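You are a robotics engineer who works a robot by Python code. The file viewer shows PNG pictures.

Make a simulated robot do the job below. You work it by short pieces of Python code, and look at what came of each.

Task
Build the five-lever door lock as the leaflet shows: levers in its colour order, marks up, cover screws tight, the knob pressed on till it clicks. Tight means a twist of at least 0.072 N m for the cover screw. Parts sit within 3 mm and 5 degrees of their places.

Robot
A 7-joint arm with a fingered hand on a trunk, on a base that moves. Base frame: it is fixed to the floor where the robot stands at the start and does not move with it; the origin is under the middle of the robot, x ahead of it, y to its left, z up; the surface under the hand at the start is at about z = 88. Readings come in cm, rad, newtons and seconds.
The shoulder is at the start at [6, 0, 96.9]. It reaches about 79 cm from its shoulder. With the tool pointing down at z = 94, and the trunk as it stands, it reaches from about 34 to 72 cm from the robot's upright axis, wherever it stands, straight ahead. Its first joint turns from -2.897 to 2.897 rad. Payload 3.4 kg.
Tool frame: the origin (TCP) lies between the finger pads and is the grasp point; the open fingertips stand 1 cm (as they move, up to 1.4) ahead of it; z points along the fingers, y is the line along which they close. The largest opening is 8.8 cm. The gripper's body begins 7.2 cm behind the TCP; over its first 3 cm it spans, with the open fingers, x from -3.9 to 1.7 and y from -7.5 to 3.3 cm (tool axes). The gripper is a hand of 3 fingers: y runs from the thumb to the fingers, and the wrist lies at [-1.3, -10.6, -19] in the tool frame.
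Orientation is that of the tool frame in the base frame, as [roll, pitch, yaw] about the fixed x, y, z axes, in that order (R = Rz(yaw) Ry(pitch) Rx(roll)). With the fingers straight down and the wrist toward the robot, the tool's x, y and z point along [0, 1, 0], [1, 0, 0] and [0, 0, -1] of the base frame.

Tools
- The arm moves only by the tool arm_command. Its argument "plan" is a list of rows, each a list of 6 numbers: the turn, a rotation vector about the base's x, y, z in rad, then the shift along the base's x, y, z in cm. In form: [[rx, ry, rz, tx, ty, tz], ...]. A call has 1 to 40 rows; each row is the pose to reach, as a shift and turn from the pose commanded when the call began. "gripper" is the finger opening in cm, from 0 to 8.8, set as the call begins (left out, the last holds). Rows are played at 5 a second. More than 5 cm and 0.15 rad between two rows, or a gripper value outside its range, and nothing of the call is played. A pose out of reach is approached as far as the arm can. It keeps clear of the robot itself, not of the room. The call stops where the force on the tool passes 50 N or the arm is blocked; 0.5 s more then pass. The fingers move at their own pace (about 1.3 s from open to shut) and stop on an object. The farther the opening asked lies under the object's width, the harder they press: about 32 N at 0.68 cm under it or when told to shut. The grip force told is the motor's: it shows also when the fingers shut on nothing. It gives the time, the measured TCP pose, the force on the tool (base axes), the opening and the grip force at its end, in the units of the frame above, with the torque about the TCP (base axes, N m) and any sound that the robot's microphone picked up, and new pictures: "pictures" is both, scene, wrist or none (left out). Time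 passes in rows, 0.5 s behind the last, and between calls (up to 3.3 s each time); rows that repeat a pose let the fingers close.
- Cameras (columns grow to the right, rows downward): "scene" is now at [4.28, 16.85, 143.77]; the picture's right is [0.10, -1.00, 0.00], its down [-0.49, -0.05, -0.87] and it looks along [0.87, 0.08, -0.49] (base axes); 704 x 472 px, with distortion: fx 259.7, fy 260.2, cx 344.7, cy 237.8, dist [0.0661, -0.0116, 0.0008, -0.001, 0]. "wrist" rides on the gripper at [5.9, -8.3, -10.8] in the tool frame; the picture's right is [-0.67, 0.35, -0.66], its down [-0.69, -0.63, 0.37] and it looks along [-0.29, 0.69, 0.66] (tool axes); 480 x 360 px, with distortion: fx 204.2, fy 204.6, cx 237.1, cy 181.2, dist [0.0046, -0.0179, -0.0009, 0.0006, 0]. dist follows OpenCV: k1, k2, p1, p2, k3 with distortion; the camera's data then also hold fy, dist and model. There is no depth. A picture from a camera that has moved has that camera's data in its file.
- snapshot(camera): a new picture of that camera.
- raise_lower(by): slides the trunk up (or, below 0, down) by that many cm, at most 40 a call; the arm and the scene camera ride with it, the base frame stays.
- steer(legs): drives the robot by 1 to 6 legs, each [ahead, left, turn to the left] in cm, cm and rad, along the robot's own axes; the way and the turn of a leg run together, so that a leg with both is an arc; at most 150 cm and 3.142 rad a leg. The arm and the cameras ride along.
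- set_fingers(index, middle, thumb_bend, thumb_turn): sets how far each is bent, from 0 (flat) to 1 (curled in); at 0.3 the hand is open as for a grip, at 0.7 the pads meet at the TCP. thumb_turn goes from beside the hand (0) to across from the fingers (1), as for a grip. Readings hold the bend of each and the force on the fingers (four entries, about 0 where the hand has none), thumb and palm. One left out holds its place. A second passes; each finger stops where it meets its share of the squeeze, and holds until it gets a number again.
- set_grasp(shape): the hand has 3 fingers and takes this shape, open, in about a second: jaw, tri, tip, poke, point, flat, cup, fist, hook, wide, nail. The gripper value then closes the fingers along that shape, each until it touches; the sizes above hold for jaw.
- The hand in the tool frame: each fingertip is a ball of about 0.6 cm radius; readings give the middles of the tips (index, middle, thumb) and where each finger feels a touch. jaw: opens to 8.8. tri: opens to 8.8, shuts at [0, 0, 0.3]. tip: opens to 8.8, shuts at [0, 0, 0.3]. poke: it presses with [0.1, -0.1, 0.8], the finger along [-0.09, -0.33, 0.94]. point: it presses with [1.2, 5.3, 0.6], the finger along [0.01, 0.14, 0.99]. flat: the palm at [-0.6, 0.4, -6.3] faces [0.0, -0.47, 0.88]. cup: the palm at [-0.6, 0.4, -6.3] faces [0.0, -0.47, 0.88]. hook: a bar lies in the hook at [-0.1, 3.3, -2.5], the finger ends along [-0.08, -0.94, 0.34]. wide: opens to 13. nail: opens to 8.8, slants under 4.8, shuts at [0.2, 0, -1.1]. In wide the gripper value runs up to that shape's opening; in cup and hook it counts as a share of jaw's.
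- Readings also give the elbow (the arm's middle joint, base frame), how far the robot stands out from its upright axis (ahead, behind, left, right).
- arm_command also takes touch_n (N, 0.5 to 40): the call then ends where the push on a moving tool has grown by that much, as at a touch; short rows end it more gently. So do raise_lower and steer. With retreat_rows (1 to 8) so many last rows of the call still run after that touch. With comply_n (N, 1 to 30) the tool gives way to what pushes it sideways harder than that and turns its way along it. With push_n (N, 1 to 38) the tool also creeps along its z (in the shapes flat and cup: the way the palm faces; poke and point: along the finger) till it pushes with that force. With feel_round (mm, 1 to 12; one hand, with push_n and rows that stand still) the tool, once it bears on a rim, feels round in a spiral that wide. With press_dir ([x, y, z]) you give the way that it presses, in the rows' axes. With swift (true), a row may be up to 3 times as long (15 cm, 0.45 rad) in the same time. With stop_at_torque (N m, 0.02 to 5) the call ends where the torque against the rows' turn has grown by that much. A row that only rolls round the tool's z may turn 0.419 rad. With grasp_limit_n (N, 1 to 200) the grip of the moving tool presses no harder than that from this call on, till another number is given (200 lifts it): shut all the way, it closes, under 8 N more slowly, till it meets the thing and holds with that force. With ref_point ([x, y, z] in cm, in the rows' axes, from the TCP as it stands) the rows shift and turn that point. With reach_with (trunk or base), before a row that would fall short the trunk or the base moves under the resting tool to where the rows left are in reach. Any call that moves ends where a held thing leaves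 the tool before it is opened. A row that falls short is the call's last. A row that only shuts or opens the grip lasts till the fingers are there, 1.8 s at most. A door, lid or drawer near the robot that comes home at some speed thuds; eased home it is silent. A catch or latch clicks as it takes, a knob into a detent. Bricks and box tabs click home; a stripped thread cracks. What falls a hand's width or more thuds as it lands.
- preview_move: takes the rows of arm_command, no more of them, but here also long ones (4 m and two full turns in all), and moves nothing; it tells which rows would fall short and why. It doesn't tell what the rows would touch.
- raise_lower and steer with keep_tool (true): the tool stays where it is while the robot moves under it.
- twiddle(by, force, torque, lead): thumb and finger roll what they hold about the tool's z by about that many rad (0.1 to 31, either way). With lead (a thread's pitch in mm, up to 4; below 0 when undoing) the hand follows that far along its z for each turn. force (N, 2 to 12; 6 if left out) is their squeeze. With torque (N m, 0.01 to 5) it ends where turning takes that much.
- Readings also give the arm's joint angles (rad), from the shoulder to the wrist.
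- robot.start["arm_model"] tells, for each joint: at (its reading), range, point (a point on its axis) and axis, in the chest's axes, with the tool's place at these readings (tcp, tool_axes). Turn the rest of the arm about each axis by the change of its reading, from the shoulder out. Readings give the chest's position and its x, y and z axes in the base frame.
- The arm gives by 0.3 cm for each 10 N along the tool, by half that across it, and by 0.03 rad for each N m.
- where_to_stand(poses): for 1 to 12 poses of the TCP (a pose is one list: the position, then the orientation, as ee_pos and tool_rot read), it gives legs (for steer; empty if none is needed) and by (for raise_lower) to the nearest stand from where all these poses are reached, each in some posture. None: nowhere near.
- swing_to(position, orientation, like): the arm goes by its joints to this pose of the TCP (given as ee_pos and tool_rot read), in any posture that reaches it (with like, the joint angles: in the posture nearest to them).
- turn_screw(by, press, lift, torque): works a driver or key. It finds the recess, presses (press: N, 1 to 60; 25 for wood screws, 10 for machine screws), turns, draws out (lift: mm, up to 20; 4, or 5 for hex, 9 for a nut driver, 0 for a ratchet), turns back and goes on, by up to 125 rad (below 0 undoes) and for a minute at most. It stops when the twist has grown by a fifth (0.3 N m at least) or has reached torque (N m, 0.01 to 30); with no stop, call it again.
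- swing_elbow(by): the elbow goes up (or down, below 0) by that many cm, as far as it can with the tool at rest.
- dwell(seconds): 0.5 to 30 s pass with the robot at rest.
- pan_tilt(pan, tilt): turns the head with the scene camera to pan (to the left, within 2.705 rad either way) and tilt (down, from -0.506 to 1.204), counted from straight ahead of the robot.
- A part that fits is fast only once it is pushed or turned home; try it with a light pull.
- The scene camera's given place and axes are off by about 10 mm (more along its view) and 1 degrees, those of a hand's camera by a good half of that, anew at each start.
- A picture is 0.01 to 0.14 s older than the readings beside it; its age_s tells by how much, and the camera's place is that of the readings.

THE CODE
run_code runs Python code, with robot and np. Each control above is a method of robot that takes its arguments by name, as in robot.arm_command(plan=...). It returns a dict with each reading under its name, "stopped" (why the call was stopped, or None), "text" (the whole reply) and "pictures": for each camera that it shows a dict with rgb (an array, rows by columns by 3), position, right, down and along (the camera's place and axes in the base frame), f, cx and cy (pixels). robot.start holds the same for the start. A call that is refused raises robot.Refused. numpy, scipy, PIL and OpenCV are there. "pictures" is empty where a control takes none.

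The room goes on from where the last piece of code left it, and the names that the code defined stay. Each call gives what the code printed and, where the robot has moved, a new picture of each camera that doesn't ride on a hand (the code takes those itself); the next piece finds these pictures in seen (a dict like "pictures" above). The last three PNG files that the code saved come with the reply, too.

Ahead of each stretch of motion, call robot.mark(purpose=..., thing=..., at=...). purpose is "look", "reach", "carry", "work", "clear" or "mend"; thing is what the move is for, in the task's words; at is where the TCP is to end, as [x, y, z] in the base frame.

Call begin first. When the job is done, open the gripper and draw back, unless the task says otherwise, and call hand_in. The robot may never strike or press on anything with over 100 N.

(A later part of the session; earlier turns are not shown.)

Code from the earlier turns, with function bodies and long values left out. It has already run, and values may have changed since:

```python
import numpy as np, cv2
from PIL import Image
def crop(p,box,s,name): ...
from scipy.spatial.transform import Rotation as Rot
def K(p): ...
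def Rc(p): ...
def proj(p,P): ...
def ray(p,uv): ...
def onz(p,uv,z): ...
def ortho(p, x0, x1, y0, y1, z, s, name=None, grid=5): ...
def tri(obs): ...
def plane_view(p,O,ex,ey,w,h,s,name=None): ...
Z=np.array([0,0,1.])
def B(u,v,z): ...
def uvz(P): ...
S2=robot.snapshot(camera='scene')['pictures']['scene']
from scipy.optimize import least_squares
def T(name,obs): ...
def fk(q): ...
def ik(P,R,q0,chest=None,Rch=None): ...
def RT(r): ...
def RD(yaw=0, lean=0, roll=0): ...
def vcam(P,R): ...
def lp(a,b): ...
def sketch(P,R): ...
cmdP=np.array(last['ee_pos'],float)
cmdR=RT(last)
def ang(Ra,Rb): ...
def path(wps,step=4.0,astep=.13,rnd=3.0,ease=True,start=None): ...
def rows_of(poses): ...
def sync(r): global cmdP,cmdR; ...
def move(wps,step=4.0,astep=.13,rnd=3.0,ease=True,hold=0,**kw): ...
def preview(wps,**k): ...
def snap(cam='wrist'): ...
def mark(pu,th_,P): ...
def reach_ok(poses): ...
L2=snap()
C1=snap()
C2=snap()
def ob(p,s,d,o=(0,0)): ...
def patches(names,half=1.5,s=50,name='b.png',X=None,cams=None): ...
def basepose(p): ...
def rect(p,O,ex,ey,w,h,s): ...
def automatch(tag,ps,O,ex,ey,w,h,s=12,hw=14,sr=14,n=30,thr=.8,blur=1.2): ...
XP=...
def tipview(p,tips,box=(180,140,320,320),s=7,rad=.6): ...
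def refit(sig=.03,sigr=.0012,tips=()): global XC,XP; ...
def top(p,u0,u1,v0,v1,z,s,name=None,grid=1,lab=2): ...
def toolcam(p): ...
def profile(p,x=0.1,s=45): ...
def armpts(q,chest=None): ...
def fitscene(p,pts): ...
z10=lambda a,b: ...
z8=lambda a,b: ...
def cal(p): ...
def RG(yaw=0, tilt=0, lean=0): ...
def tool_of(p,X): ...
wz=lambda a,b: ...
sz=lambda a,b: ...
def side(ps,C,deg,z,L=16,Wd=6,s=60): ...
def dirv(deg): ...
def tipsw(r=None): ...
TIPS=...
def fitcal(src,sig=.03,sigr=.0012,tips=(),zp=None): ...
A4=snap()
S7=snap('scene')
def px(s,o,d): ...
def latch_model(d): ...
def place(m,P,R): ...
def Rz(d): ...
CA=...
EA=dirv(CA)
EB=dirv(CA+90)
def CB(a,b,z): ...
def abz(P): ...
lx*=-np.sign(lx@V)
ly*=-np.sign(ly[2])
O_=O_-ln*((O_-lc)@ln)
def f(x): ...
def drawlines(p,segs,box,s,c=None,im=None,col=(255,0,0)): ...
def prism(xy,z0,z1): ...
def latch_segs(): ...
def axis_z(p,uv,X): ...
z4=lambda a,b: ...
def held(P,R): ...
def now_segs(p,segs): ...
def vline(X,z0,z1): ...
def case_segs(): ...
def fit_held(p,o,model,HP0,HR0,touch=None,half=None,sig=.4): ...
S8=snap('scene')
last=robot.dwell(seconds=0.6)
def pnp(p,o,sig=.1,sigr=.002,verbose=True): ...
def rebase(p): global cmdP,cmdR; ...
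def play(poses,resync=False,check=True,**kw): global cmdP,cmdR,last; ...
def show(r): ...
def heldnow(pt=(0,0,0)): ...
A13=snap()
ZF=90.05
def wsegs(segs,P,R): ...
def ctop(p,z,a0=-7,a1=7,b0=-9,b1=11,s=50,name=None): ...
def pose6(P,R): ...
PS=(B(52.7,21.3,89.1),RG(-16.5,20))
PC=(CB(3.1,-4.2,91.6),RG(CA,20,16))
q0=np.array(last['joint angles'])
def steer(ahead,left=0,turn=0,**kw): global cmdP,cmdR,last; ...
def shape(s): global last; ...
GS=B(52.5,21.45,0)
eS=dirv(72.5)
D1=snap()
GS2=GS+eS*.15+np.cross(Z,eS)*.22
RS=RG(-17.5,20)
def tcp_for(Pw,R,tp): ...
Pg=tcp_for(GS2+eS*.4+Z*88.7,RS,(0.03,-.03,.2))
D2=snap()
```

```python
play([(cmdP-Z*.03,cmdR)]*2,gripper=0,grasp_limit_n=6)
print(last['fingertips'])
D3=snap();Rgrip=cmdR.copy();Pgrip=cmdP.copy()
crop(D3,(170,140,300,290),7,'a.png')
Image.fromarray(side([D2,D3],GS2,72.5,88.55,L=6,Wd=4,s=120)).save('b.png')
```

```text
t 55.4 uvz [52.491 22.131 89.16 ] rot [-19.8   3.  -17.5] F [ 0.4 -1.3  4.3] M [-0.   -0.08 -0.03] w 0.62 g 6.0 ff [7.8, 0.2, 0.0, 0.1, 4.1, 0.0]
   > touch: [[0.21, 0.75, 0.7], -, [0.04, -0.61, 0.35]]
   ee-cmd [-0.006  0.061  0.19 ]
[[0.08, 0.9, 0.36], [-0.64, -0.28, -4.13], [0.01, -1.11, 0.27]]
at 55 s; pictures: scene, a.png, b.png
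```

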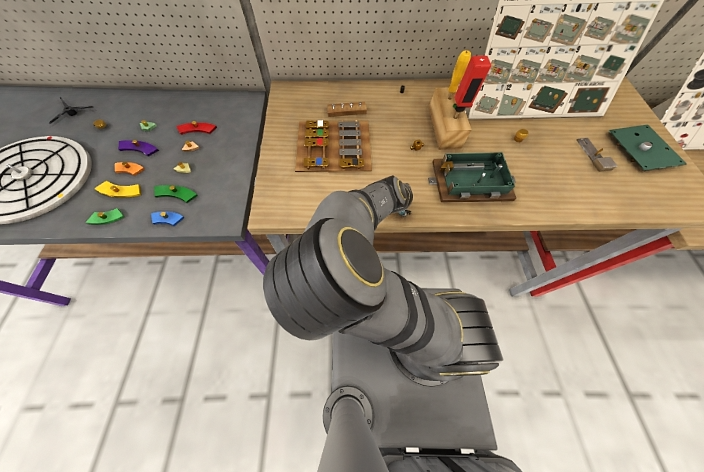

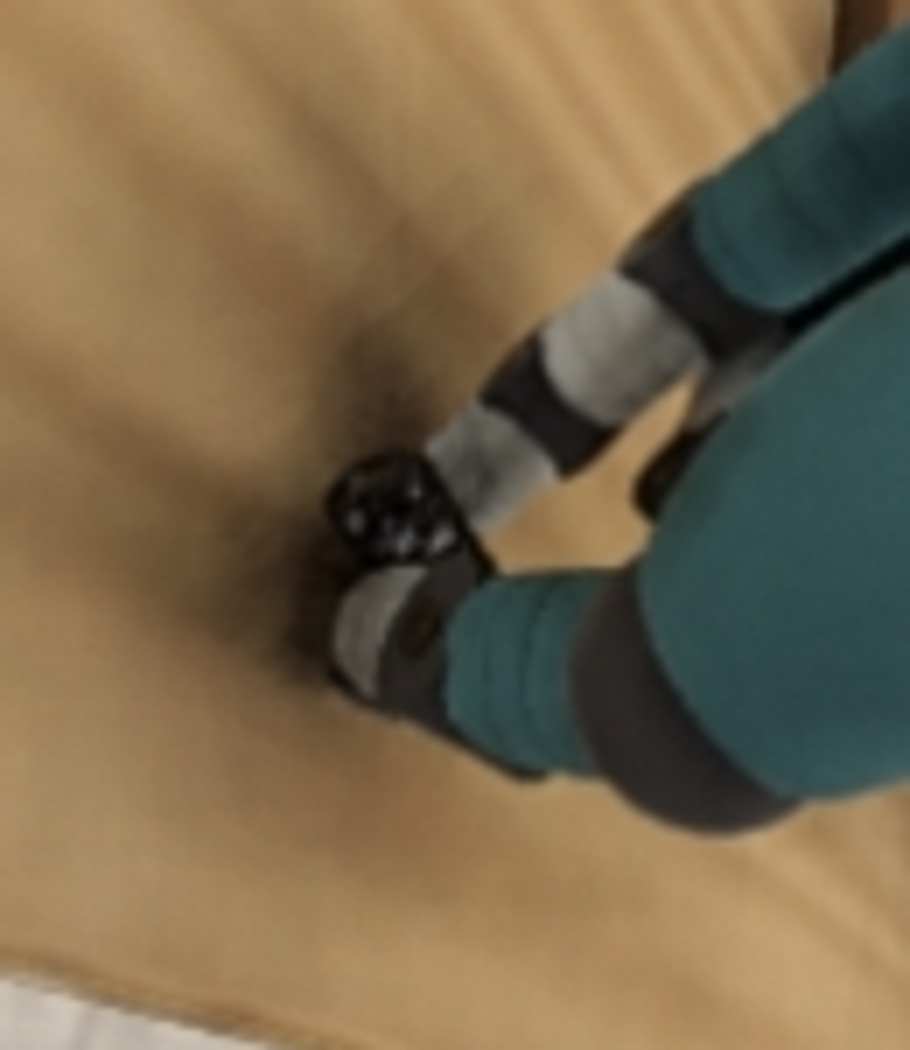

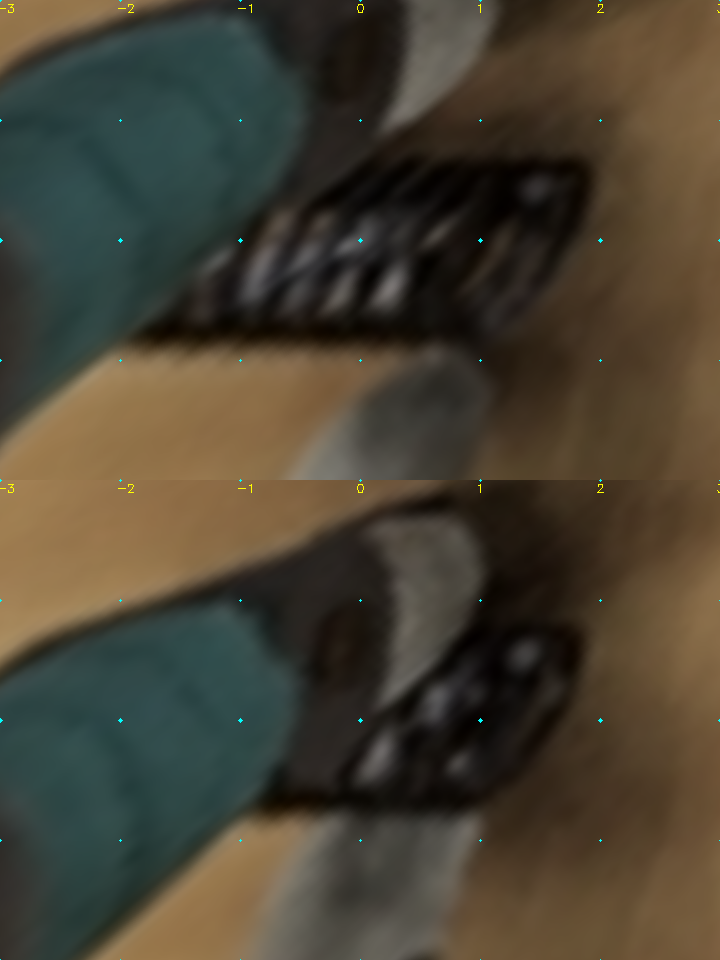

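```python
from scipy.spatial import cKDTree
def boxpts(a0,a1,b0,b1,z0,z1,d=.1):
    g=np.stack(np.meshgrid(*[np.linspace(l,h,max(2,int((h-l)/d)+1)) for l,h in((a0,a1),(b0,b1),(z0,z1))],indexing='ij'),-1).reshape(-1,3);return g
def cylpts(a,b,r,z0,z1): return np.array([(a+r*np.cos(t),b+r*np.sin(t),z) for t in np.linspace(0,6.28,16) for z in np.arange(z1,z0,-.1)])
OB=dict(back=boxpts(5.64,5.94,-7.9,7.9,90,92.9),front=boxpts(-5.9,-5.6,-7.9,7.9,90,92.9),right=boxpts(-5.9,5.9,-7.9,-7.6,90,92.9),
 left=np.vstack([boxpts(a0,a1,7.63,7.92,90,92.9) for a0,a1 in((-5.6,-3.95),(.05,2.02),(4.2,5.64))]),post=boxpts(-.79,.01,-5.17,-4.37,90,94.64),
 boss=np.vstack([cylpts(a,b,.58,90,92.9) for a in(-4.93,5.01) for b in(-6.85,6.86)]),pinP=cylpts(-1.97,-.78,.25,90,93.44),pinB=cylpts(-4.58,1.98,.2,90,92.2),pinL=cylpts(3.12,.38,.27,90,91.8),
 latch=np.vstack([boxpts(2.42,3.82,-3.05,5.85,90.1,91.2),boxpts(2.12,4.12,5.85,8.5,90.1,91.7)]),rib=np.vstack([boxpts(2.2,2.45,-5.55,-3.55,90,90.4),boxpts(3.8,4.05,-5.55,-3.55,90,90.4),boxpts(2.25,4,-6.4,-6.1,90,91.05)]))
KD={k:cKDTree(v) for k,v in OB.items()}
def handcaps(h,sh='tip'):
    # h: half distance of the fingertip middles
    d=h-1.0;C={}
    if sh=='tip': C['index']=[(.08,h-.1,.3,.6),(.25,1.5+d*.9,-.68,.68),(.6,2.3+d*.7,-2.65,.75),(1,2.4,-6.6,.9)]
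    else:
        C['index']=[(.52,h-.12,.3,.6),(.7,1.63+d*.88,-.6,.68),(.96,2.45+d*.68,-2.55,.75),(1,2.4,-6.6,.9)]
        C['middle']=[(-.87,h-.14,.28,.6),(-.9,1.8+d*.88,-.6,.68),(-1.1,3.0+d*.68,-2.7,.75),(-1.3,2.5,-6.9,.9)]
    C['thumb']=[(0,-h-.12,.22,.62),(.05,-2.05-d*.85,-1.15,.75),(.3,-3.2-d*.45,-4.1,1.),(.5,-2.3,-6.5,1.6)]
    C['cam']=[(5.75,-8.4,-10.7,1.5),(6.3,-9.9,-12.1,1.8)];C['wrist']=[(-1.3,-4.5,-11,3.4),(-1.3,-6.4,-13.4,3.6),(-1.3,-10.6,-19,5)]
    return {k:np.vstack([np.linspace(a,b,12) for a,b in zip(v[:-1],v[1:])]) for k,v in C.items()}
def clearance(P,R,h,sh='tip',show_n=4):
    out=[]
    for n,c in handcaps(h,sh).items():
        X=c[:,:3]@R.T+P;A=np.array([abz(x) for x in X])
        for k,t in KD.items(): out.append((round(float((t.query(A)[0]-c[:,3]).min()),2),n,k))
    return sorted(out)[:show_n]
Pm=(D3['ee']+Pgrip)/2+Z*.05
HP=Rgrip.T@(GS2+np.cross(Z,eS)*.1+Z*88.55-Pm);HR=Rgrip.T@Rz(72.5);print(HP)
def RSp(lean): return Rot.from_rotvec(-EB*np.radians(lean)).as_matrix()@Rz(90+CA)
for lean in(5,10,15):
    for z in(91.6,91.2,90.9):
        P,R=held(CB(3.12,-4.57,z),RSp(lean));print(lean,z,clearance(P,R,1.0),clearance(P,R,1.35,show_n=2))
```

```text
[-0.247 -0.118  0.691]
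5 91.6 [(0.24, 'index', 'back'), (0.42, 'thumb', 'post'), (0.73, 'thumb', 'latch'), (0.74, 'index', 'latch')] [(-0.03, 'index', 'back'), (0.27, 'thumb', 'post')]
5 91.2 [(0.09, 'index', 'back'), (0.42, 'thumb', 'post'), (0.46, 'thumb', 'rib'), (0.55, 'index', 'rib')] [(-0.17, 'index', 'back'), (0.27, 'thumb', 'post')]
5 90.9 [(-0.02, 'index', 'back'), (0.16, 'thumb', 'rib'), (0.25, 'index', 'rib'), (0.42, 'thumb', 'post')] [(-0.27, 'index', 'back'), (0.25, 'thumb', 'rib')]
10 91.6 [(0.33, 'thumb', 'post'), (0.42, 'index', 'back'), (0.69, 'thumb', 'latch'), (0.77, 'thumb', 'rib')] [(0.14, 'index', 'back'), (0.19, 'thumb', 'post')]
10 91.2 [(0.3, 'index', 'back'), (0.33, 'thumb', 'post'), (0.37, 'thumb', 'rib'), (0.57, 'thumb', 'latch')] [(0.04, 'index', 'back'), (0.19, 'thumb', 'post')]
10 90.9 [(0.07, 'thumb', 'rib'), (0.21, 'index', 'back'), (0.33, 'index', 'rib'), (0.33, 'thumb', 'post')] [(-0.04, 'index', 'back'), (0.16, 'thumb', 'rib')]
15 91.6 [(0.26, 'thumb', 'post'), (0.58, 'index', 'back'), (0.66, 'thumb', 'latch'), (0.67, 'thumb', 'rib')] [(0.13, 'thumb', 'post'), (0.3, 'index', 'back')]
15 91.2 [(0.26, 'thumb', 'post'), (0.28, 'thumb', 'rib'), (0.5, 'index', 'back'), (0.56, 'thumb', 'latch')] [(0.13, 'thumb', 'post'), (0.23, 'index', 'back')]
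15 90.9 [(-0.02, 'thumb', 'rib'), (0.26, 'thumb', 'post'), (0.41, 'index', 'rib'), (0.44, 'index', 'back')] [(0.07, 'thumb', 'rib'), (0.13, 'thumb', 'post')]
at 55 s; pictures: none, as the robot has not moved
```

```python
Pt,Rt=held(CB(3.12,-4.57,92.6),RSp(11))
mark('carry','spring',Pt-Z*1.7)
move([(cmdP+Z*2.5,cmdR),(B(58,12,98),Rt),(Pt+EB*2.2+Z*4.2-EA*.3,Rt),(Pt+Z*1+EB*.3,Rt),(Pt,Rt)],step=3.5,rnd=2.5)
D4=snap();print(last['fingertips'],last['joint angles'])
def cylsegs(L0,L1,r,axis=0,n=16):
    t=np.linspace(0,2*np.pi,n+1);s=[]
    for l in(L0,L1):
        c=np.stack([np.full(n+1,l),r*np.cos(t),r*np.sin(t)],1);c=np.roll(c,axis,1);s+=list(zip(c[:-1],c[1:]))
    return np.array(s)
def cbox(a0,a1,b0,b1,z0,z1): return [(CB(*a),CB(*b)) for a,b in prism([(a0,b0),(a1,b0),(a1,b1),(a0,b1)],z0,z1)]
def case_segs():
    s=[]
    for a0,a1 in((-5.6,-3.95),(0.05,2.02),(4.2,5.64)): s+=cbox(a0,a1,7.63,7.92,90.05,92.88)
    s+=cbox(-.79,.01,-5.17,-4.37,90.05,94.64)+[vline(XP[k],90.05,XP[k][2]) for k in('pinL','pinP','pinB')]
    for k in('bBL','bBR','bFL','bFR'): s+=list(cylsegs(0,0,.26,2)+XP[k])
    return s
bx4=(100,100,320,320)
im=drawlines(D4,now_segs(D4,cylsegs(-1.4,1.4,.53)),bx4,6);im=drawlines(D4,case_segs()+list(wsegs(latch_segs(),CB(3.12,.70,ZF),Rz(90+CA)))+cbox(2.2,2.45,-5.55,-3.55,90.05,90.4),bx4,6,im=im,col=(0,255,255));Image.fromarray(im).save('b.png')
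```

```text
t 58.9 uvz [66.314 -2.381 93.32 ] rot [-19.9 -10.9  -1. ] F [-0.3  0.2  0.9] M [ 0.   -0.03 -0.01] w 0.46 g 3.1 ff [3.4, 0.1, 0.0, 0.1, 3.4, 0.0]
   > touch: [[0.11, 0.64, 0.41], -, [0.12, -0.61, 0.32]]
   ee-cmd [ 0.099 -0.045  0.143]
[[0.08, 0.9, 0.36], [-0.67, -0.34, -4.62], [0.06, -1.11, 0.2]] [2.848, -0.714, 2.161, 1.916, -1.103, -0.562, 0.953]
at 59 s; pictures: scene, b.png
```

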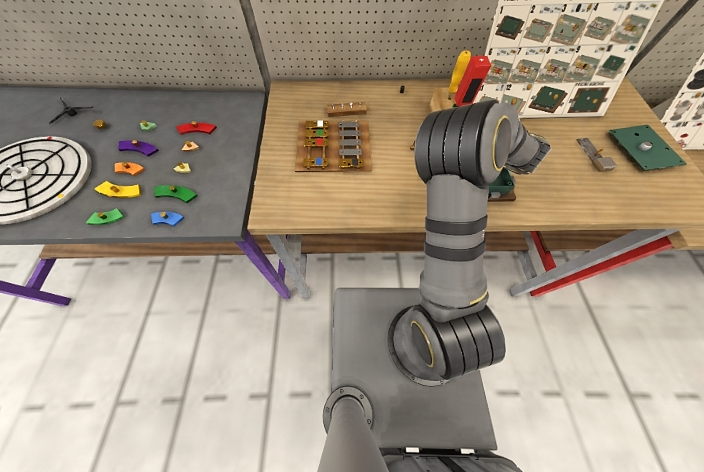

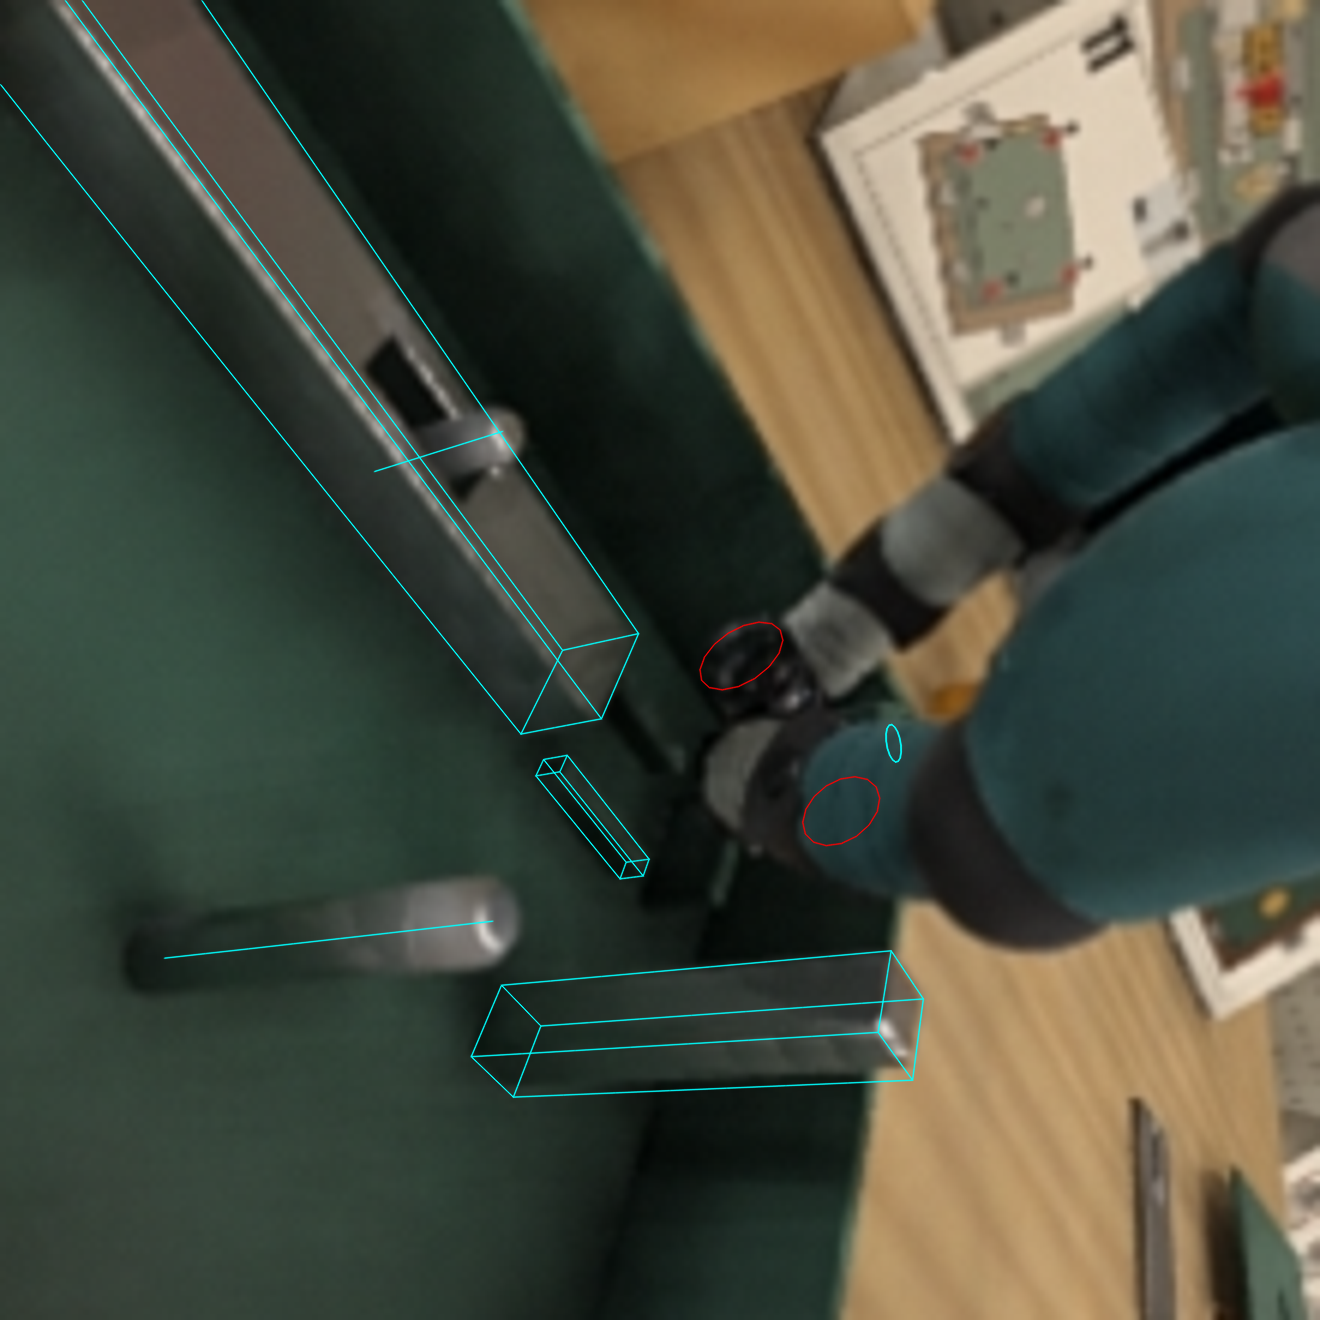

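```python
cmdP=cmdP+.7*(np.array(last['ee_pos'])-cmdP)
Pb,_=held(CB(3.12,-4.58,90.9),RSp(11));Pa,_=held(CB(3.12,-4.58,91.9),RSp(11))
move([(Pa,Rt),(Pb,Rt)],step=.3,rnd=.05,ease=False,touch_n=2)
print(heldnow())
D5=snap()
def dimg(p,gam=.6):
    q=dict(p);q['rgb']=(255*(p['rgb']/255.)**gam).astype(np.uint8);return q
bx5=(170,150,300,290)
im=drawlines(dimg(D5),now_segs(D5,cylsegs(-1.4,1.4,.53)),bx5,8);im=drawlines(D5,case_segs()+list(wsegs(latch_segs(),CB(3.12,.70,ZF),Rz(90+CA)))+cbox(2.2,2.45,-5.55,-3.55,90.05,90.4),bx5,8,im=im,col=(0,255,255));Image.fromarray(im).save('b.png')
```

```text
t 61.2 uvz [66.173 -2.143 91.38 ] rot [-20.  -10.8  -1.1] F [ 0.8 -0.6  0.7] M [ 0.01 -0.02  0.  ] w 0.61 g 3.2 ff [3.3, 0.1, 0.0, 0.1, 2.5, 0.0]
   > touch: [[0.11, 0.56, 0.31], -, [0.01, -0.48, 0.21]]
   > stopped in row 7: the force on the tool changed by as much as was asked
   ee-cmd [-0.042  0.203 -0.097]
[ 3.12 -4.58 90.9 ]
at 61 s; pictures: scene, b.png
```

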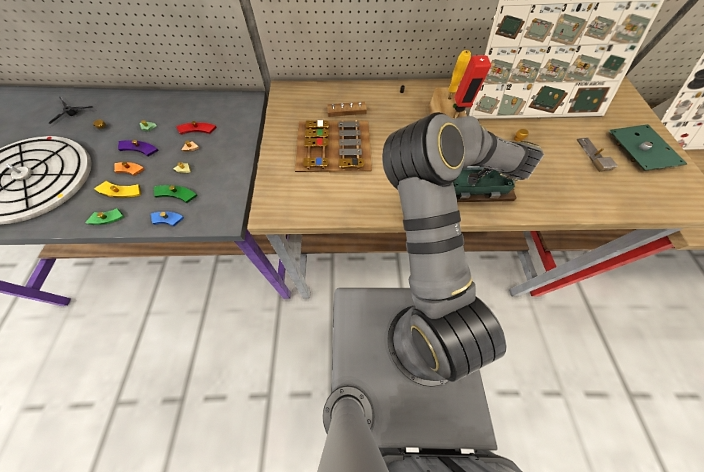

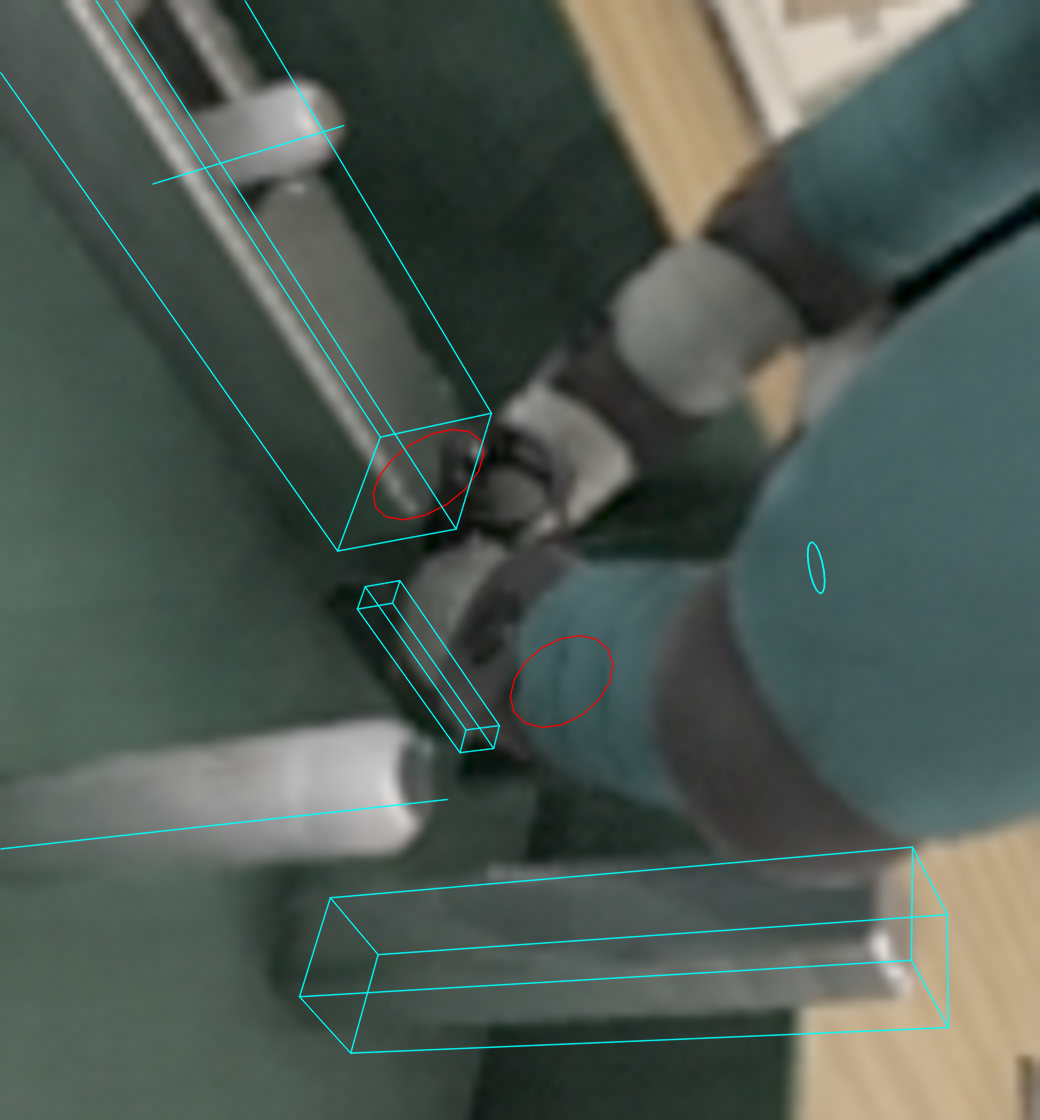

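```python
def ray_plane(c,uv,P,n):
    d=ray(c,uv);return c['position']+d*((P-c['position'])@n)/(d@n)
crop(dimg(D5,.5),(205,185,265,245),18,'a.png')
XP['ltn']=CB(2.42,-3.06,ZF+1.153);XP['ltf']=CB(3.82,-3.06,ZF+1.153)
crop(dimg(D5,.7),(0,0,330,360),3.6,'b.png')
for nm,uv in(('now',(170+505/8-.5,150+482/8-.5)),('before',(100+741/6-.5,100+655/6-.5))):
    X=ray_plane(toolcam(D5),uv,np.array([0,-.11,0]),np.array([0,1,0]));print(nm,X,abz(cmdP+cmdR@X))
S9=snap('scene');crop(S9,(440,140,540,210),12,'c.png')
```

```text
now [ 0.681 -0.11  -0.407] [ 2.992 -3.332 91.603]
before [ 1.066 -0.11   0.223] [ 3.13  -3.186 90.893]
at 61 s; pictures: a.png, b.png, c.png
```

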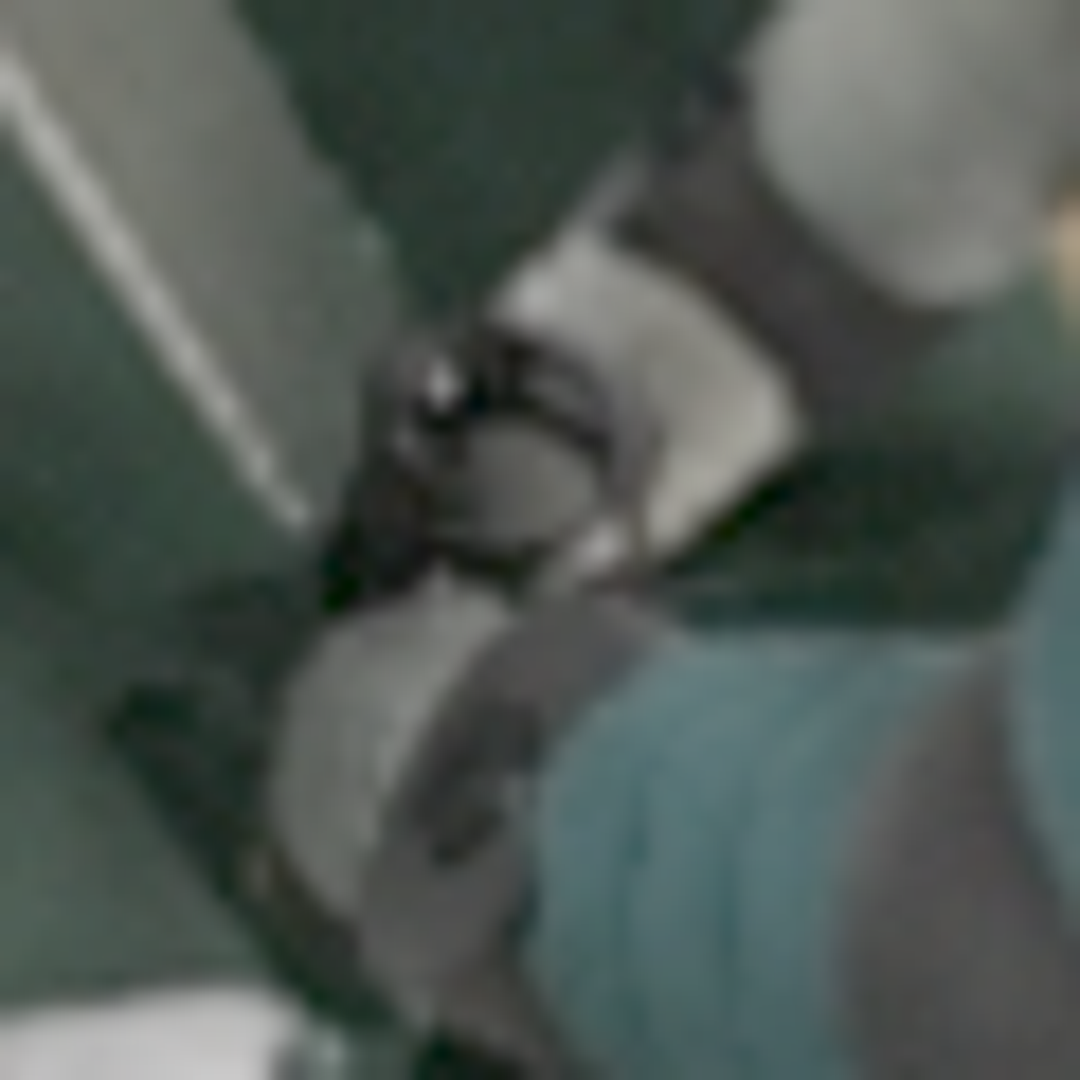

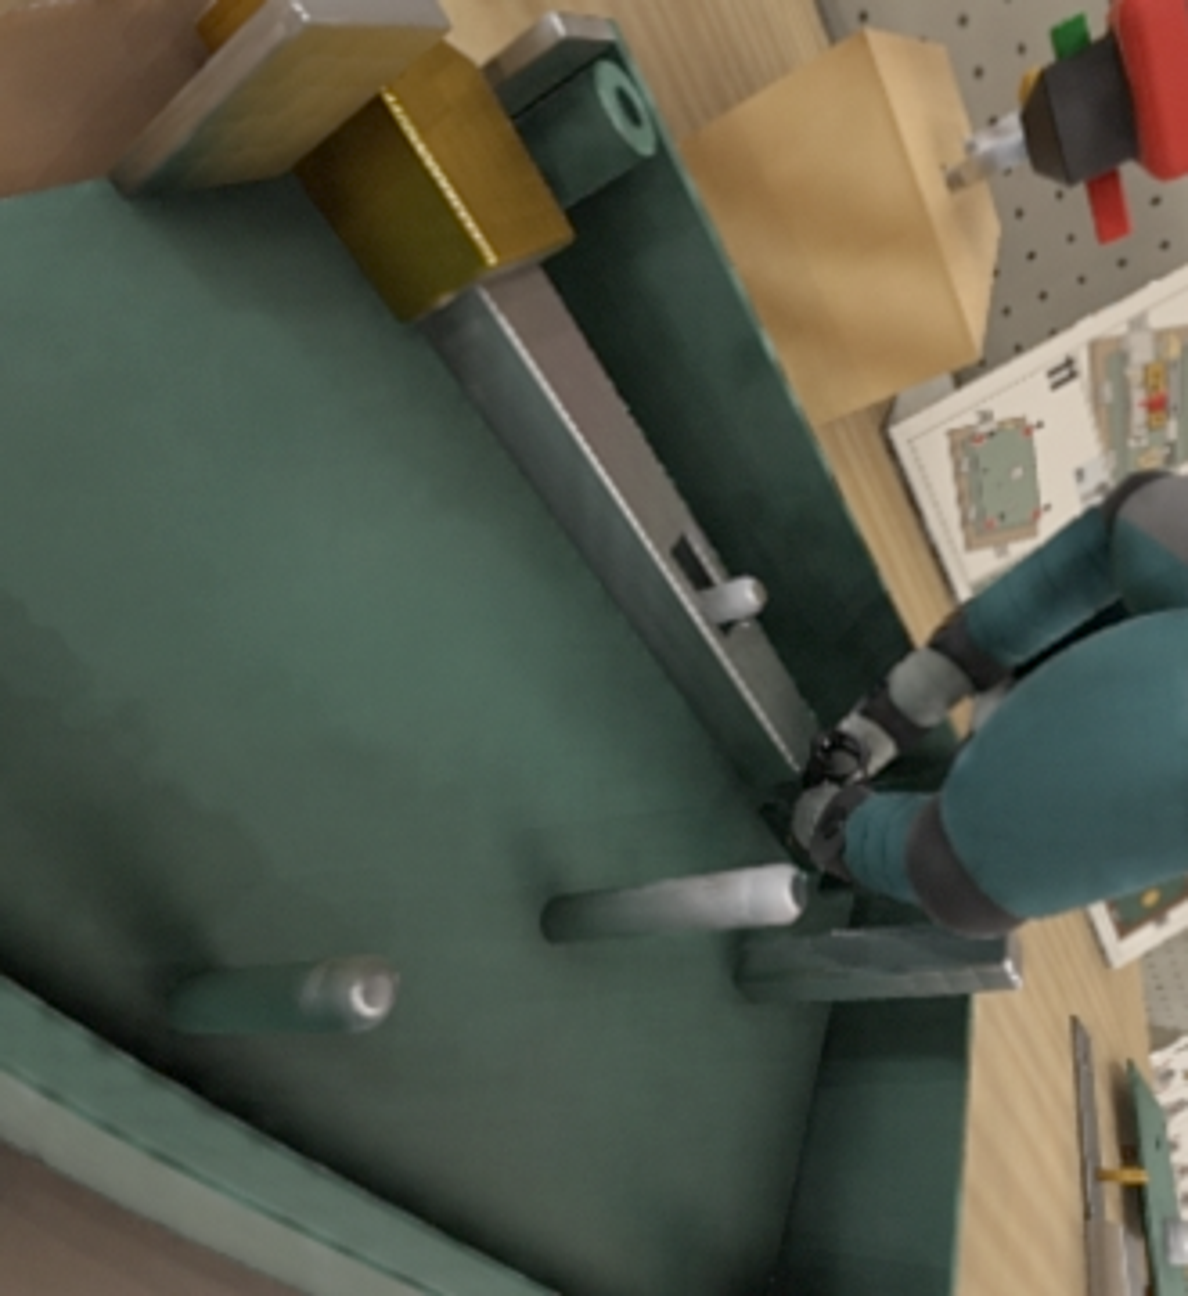

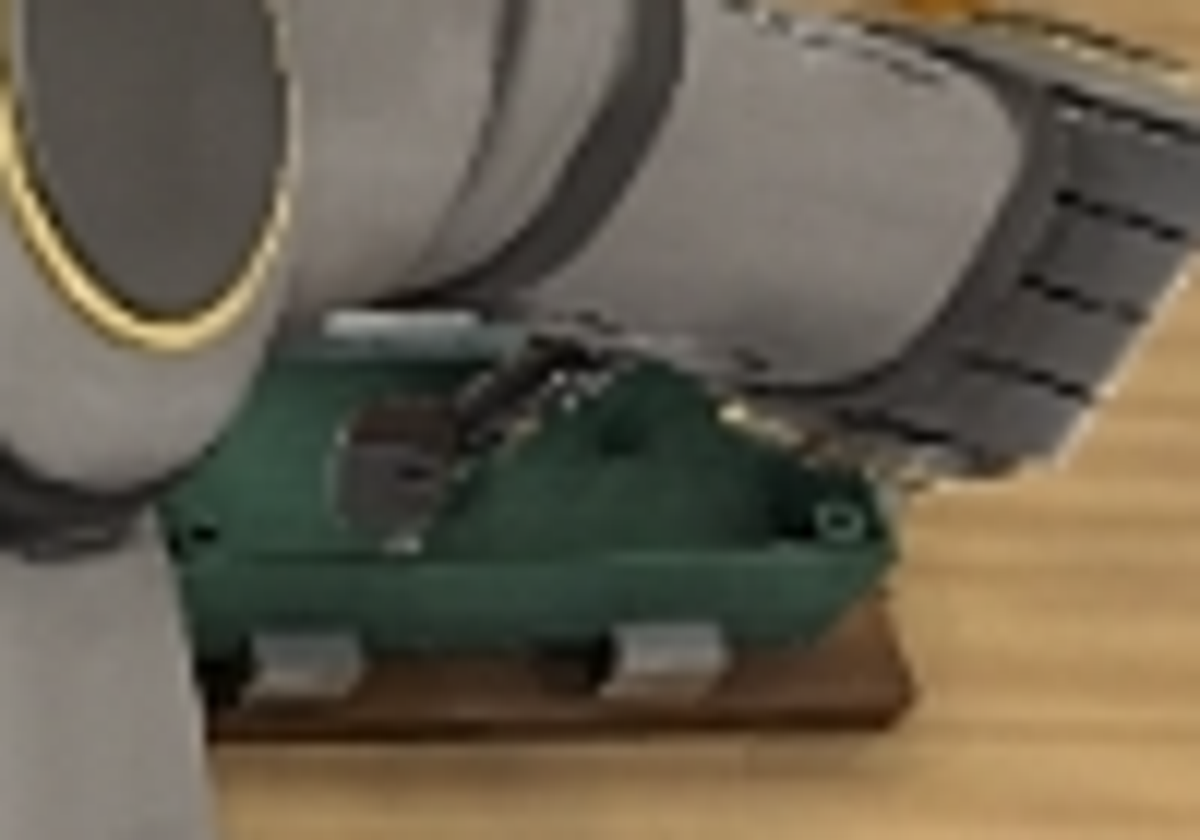

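```python
ob(D5,3.6,dict(bBL=(627,104),pinL=(757,594),pinP=(800,894),pinB=(373,990),post=(1013,958),stFLt=(866,29),stFRt=(980,357),leafBL=(888,428)))
ob(D4,6,dict(pinL=(508,432),pinP=(497,921),post=(899,1016),leafBL=(814,136)),(100,100))
dd=refit(sig=.08,tips=TIPS)
for k in 'bBL bBR bFR bFL pinL pinP pinB post'.split(): print(k,abz(XP[k]))
for p in(D4,D5): print(uvz(dd[p['id']][:3]),np.degrees(dd[p['id']][3:]),'vs cmd',uvz(p['fix'][0]-p['cmd'][0]))
for k,uv,z in(('tnt',(798,768),91.2),('nrt',(494,266),91.71),('frt',(575,238),91.71),('nrb',(405,324),90.05)):
    print(k,abz(onz(cal(D5),np.array(uv)/3.6-.5,z)),abz(ray_plane(cal(D5),np.array(uv)/3.6-.5,CB({'tnt':2.42,'nrt':2.12,'frt':4.12,'nrb':2.12}[k],0,0),EA)))
im=plane_view(cal(L2),O_+lx*0.5-ly*16,lx,ly,8.5,7.5,150);Image.fromarray((255*(im/200.).clip(0,1)).astype(np.uint8)).save('a.png')
Image.fromarray(np.hstack([ctop(dimg(p),91.2,1,5.5,-7.5,3,72) for p in(A13,D4)])).save('b.png')
```

```text
cost 86.0 n 389 dp [-0.146  0.106  0.331] +- [0.039 0.043 0.045] dr deg [0.318 0.468 0.416] +- [0.091 0.084 0.074]
bBL [ 5.045  6.889 92.835]
bBR [ 5.034 -6.839 92.825]
bFR [-4.913 -6.843 92.926]
bFL [-4.923  6.872 92.915]
pinL [ 3.126  0.372 91.839]
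pinP [-1.956 -0.778 93.451]
pinB [-4.557  1.99  92.214]
post [-0.37  -4.786 94.589]
[-0.002  0.019 -0.009] [-0.005 -0.024 -0.003] vs cmd [ 0.097 -0.026  0.134]
[-0.002 -0.117  0.147] [0.012 0.011 0.005] vs cmd [-0.044  0.086  0.05 ]
tnt [ 2.312 -2.761 91.2  ] [ 2.42  -2.855 91.12 ]
nrt [ 2.031  5.827 91.71 ] [ 2.12   5.837 91.647]
frt [ 3.974  5.82  91.71 ] [ 4.12   5.833 91.626]
nrb [ 2.095  5.817 90.05 ] [ 2.12   5.82  90.027]
at 61 s; pictures: a.png, b.png
```

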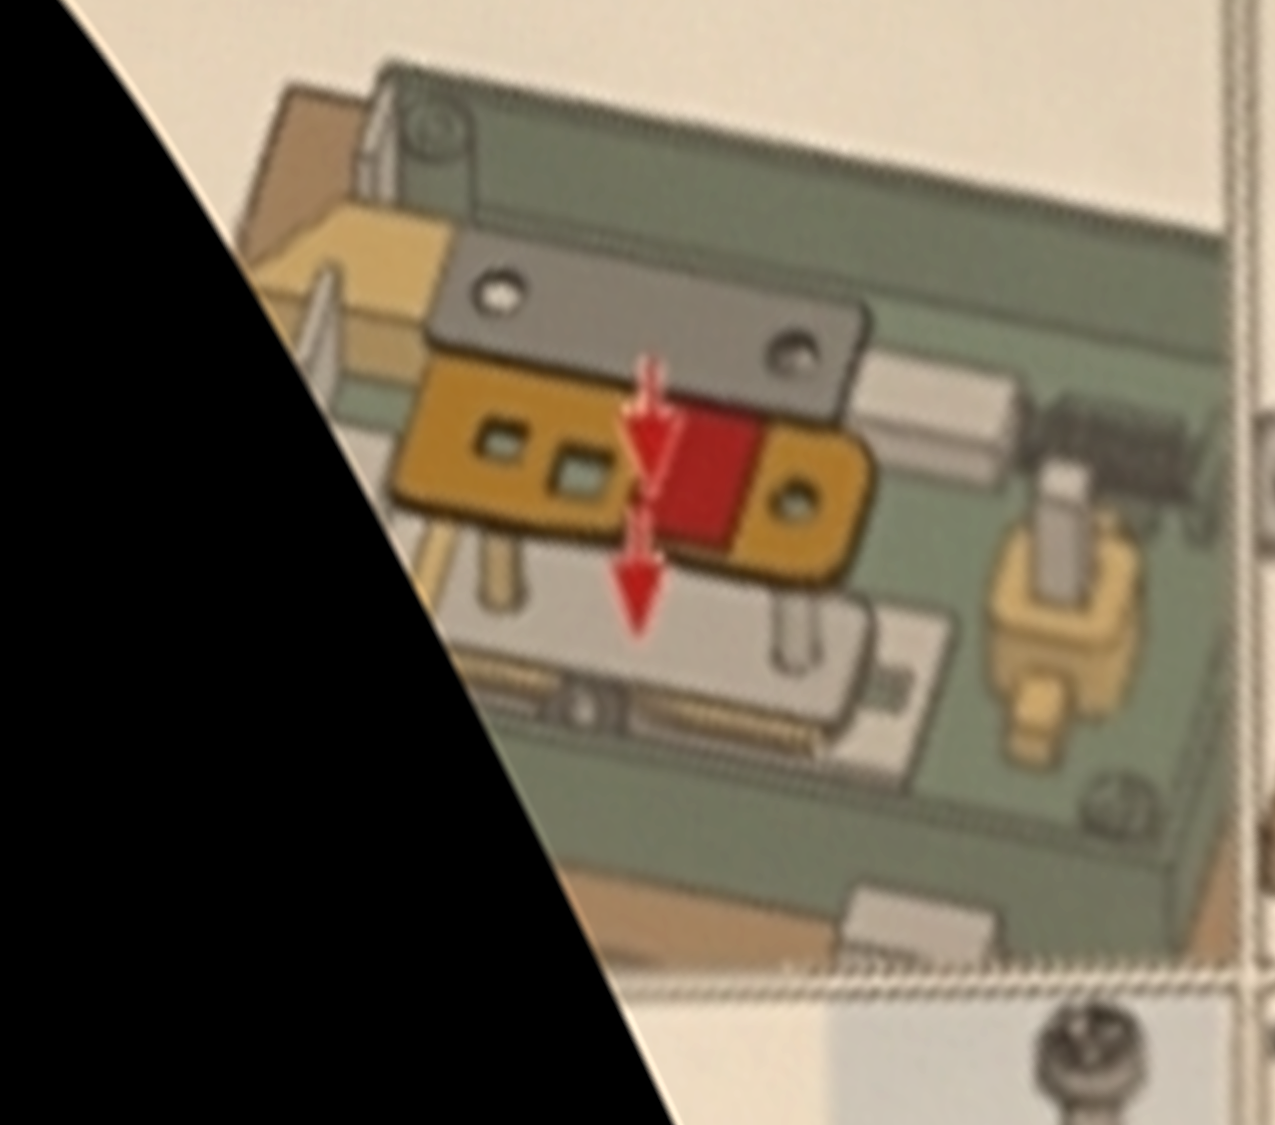

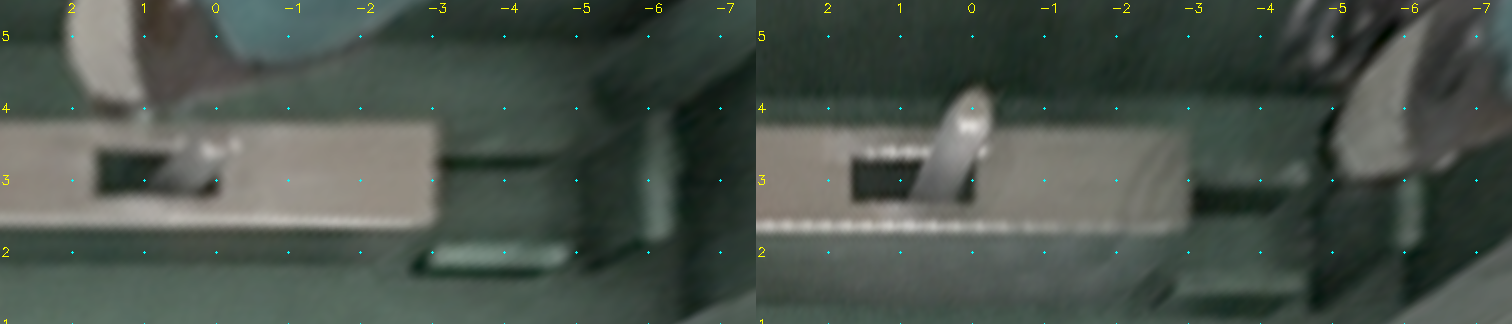

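```python
LP=[((5.03,6.87,92.88),(433,130)),((-4.92,-6.84,92.9),(1119,806)),((-.38,-4.78,94.6),(1064,478)),((-4.57,1.98,92.2),(585,707)),((5.94,7.92,92.88),(385,62)),((-5.9,-7.9,92.88),(1175,873)),((2.03,7.78,92.88),(330,266)),(tuple(abz(XP['bdBL'])),(290,87))]
Xl=np.array([a for a,b in LP]);ul=np.array([b for a,b in LP],float)
def lproj(x,X):
    az,el,sc,cx,cy,k,ro=x;d=np.array([np.cos(az)*np.cos(el),np.sin(az)*np.cos(el),-np.sin(el)]);r=np.cross(d,Z);r/=np.linalg.norm(r);dn_=np.cross(d,r)
    r,dn_=r*np.cos(ro)+dn_*np.sin(ro),dn_*np.cos(ro)-r*np.sin(ro)
    Q=np.atleast_2d(X)-[-1.5,1,92];w_=1+k*(Q@d);return np.stack([cx+sc*(Q@r)/w_,cy+sc*(Q@dn_)/w_],1)
s=least_squares(lambda x:np.r_[(lproj(x,Xl)-ul).ravel(),x[6]*300],[.25,.9,60,650,550,.005,0]);xl=s.x;print(xl,np.round(s.fun))
def lfind(uv,**fx):
    free=[i for i,k in enumerate('abz') if k not in fx]
    def mk(y):
        X=np.array([fx.get(k,0.) for k in 'abz']);X[free]=y;return X
    s=least_squares(lambda y:lproj(xl,mk(y))[0]-uv,[(0,0,91)[i] for i in free]);return mk(s.x)
print('tail',lfind((1000,433),z=91.17),lfind((1020,378),z=91.17),lfind((996,486),z=90.05),'head far front',lfind((343,203),z=91.68))
print('spring ends',lfind((1040,440),a=3.12),lfind((1195,468),a=3.12),'stop',lfind((1222,412),z=91.05),lfind((1198,490),z=91.05))
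print('pivot in spacer',lfind((797,655),a=-1.96),'stump',lfind((502,597),a=-1.96),'bolt tail',lfind((952,617),a=-.46),lfind((905,785),a=-3.46),'slot end',lfind((905,690),a=-1.96))
print('fol peg',lfind((1040,692),b=-4.78))
```

```text
[  0.249   0.999  63.025 691.238 560.754   0.002   0.01 ] [-1. -5.  4.  0. -1.  8. -0. -7. -2.  4. -0. -1.  1. -0. -0.  1.  3.]
tail [ 2.532 -3.077 91.17 ] [ 3.627 -3.144 91.17 ] [ 2.244 -3.086 90.05 ] head far front [ 4.007  8.105 91.68 ]
spring ends [ 3.12  -3.599 90.276] [ 3.12  -6.144 90.377] stop [ 3.832 -6.412 91.05 ] [ 2.297 -6.379 91.05 ]
pivot in spacer [-1.96  -0.837 90.599] stump [-1.96   3.998 90.531] bolt tail [-0.46  -3.011 90.243] [-3.46  -2.965 89.832] slot end [-1.96  -2.603 90.217]
fol peg [-1.854 -4.78  90.802]
at 61 s; pictures: none, as the robot has not moved
```

```python
rebase(D5)
mark('carry','spring',cmdP-EB*.25)
play([(cmdP-EB*.13,cmdR),(cmdP-EB*.26,cmdR),(cmdP-EB*.26-Z*.05,cmdR)])
D6=snap()
up=-cmdR[:,2]*.7+Z*.3
mark('clear','spring',cmdP+up*4)
P0=cmdP.copy()
play([(P0,cmdR),(P0+up*.3,cmdR),(P0+up*1.2,cmdR),(P0+up*2.8,cmdR),(P0+up*4.5+EB*.5,cmdR)],gripper=1.35)
D7=snap()
Image.fromarray(np.hstack([drawlines(dimg(p,.5),[],(170,170,280,290),6.5) for p in(D6,D7)])).save('a.png')
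ctop(dimg(D7,.5),90.58,1,5.5,-7.5,-1,150,'b.png');
```

```text
t 62.5 uvz [66.065 -2.642 91.35 ] rot [-20.  -10.8  -1.1] F [-0.6  0.6  0.6] M [-0.01  0.    0.01] w 0.62 g 2.4 ff [3.3, 0.0, 0.0, 0.1, 2.8, 0.0]
   > touch: [[0.14, 0.57, 0.32], -, [-0.02, -0.53, 0.14]]
   ee-cmd [-0.11  -0.122 -0.127]
t 64.8 uvz [65.331 -0.929 95.61 ] rot [-20.  -11.   -1.1] F [-0.1  0.5  0.2] M [-0.02 -0.03 -0.01] w 1.26 g 0.0 ff [0.0, 0.1, 0.0, 0.0, 0.1, 0.0]
   ee-cmd [-0.267  0.016 -0.122]
at 65 s; pictures: scene, a.png, b.png
```

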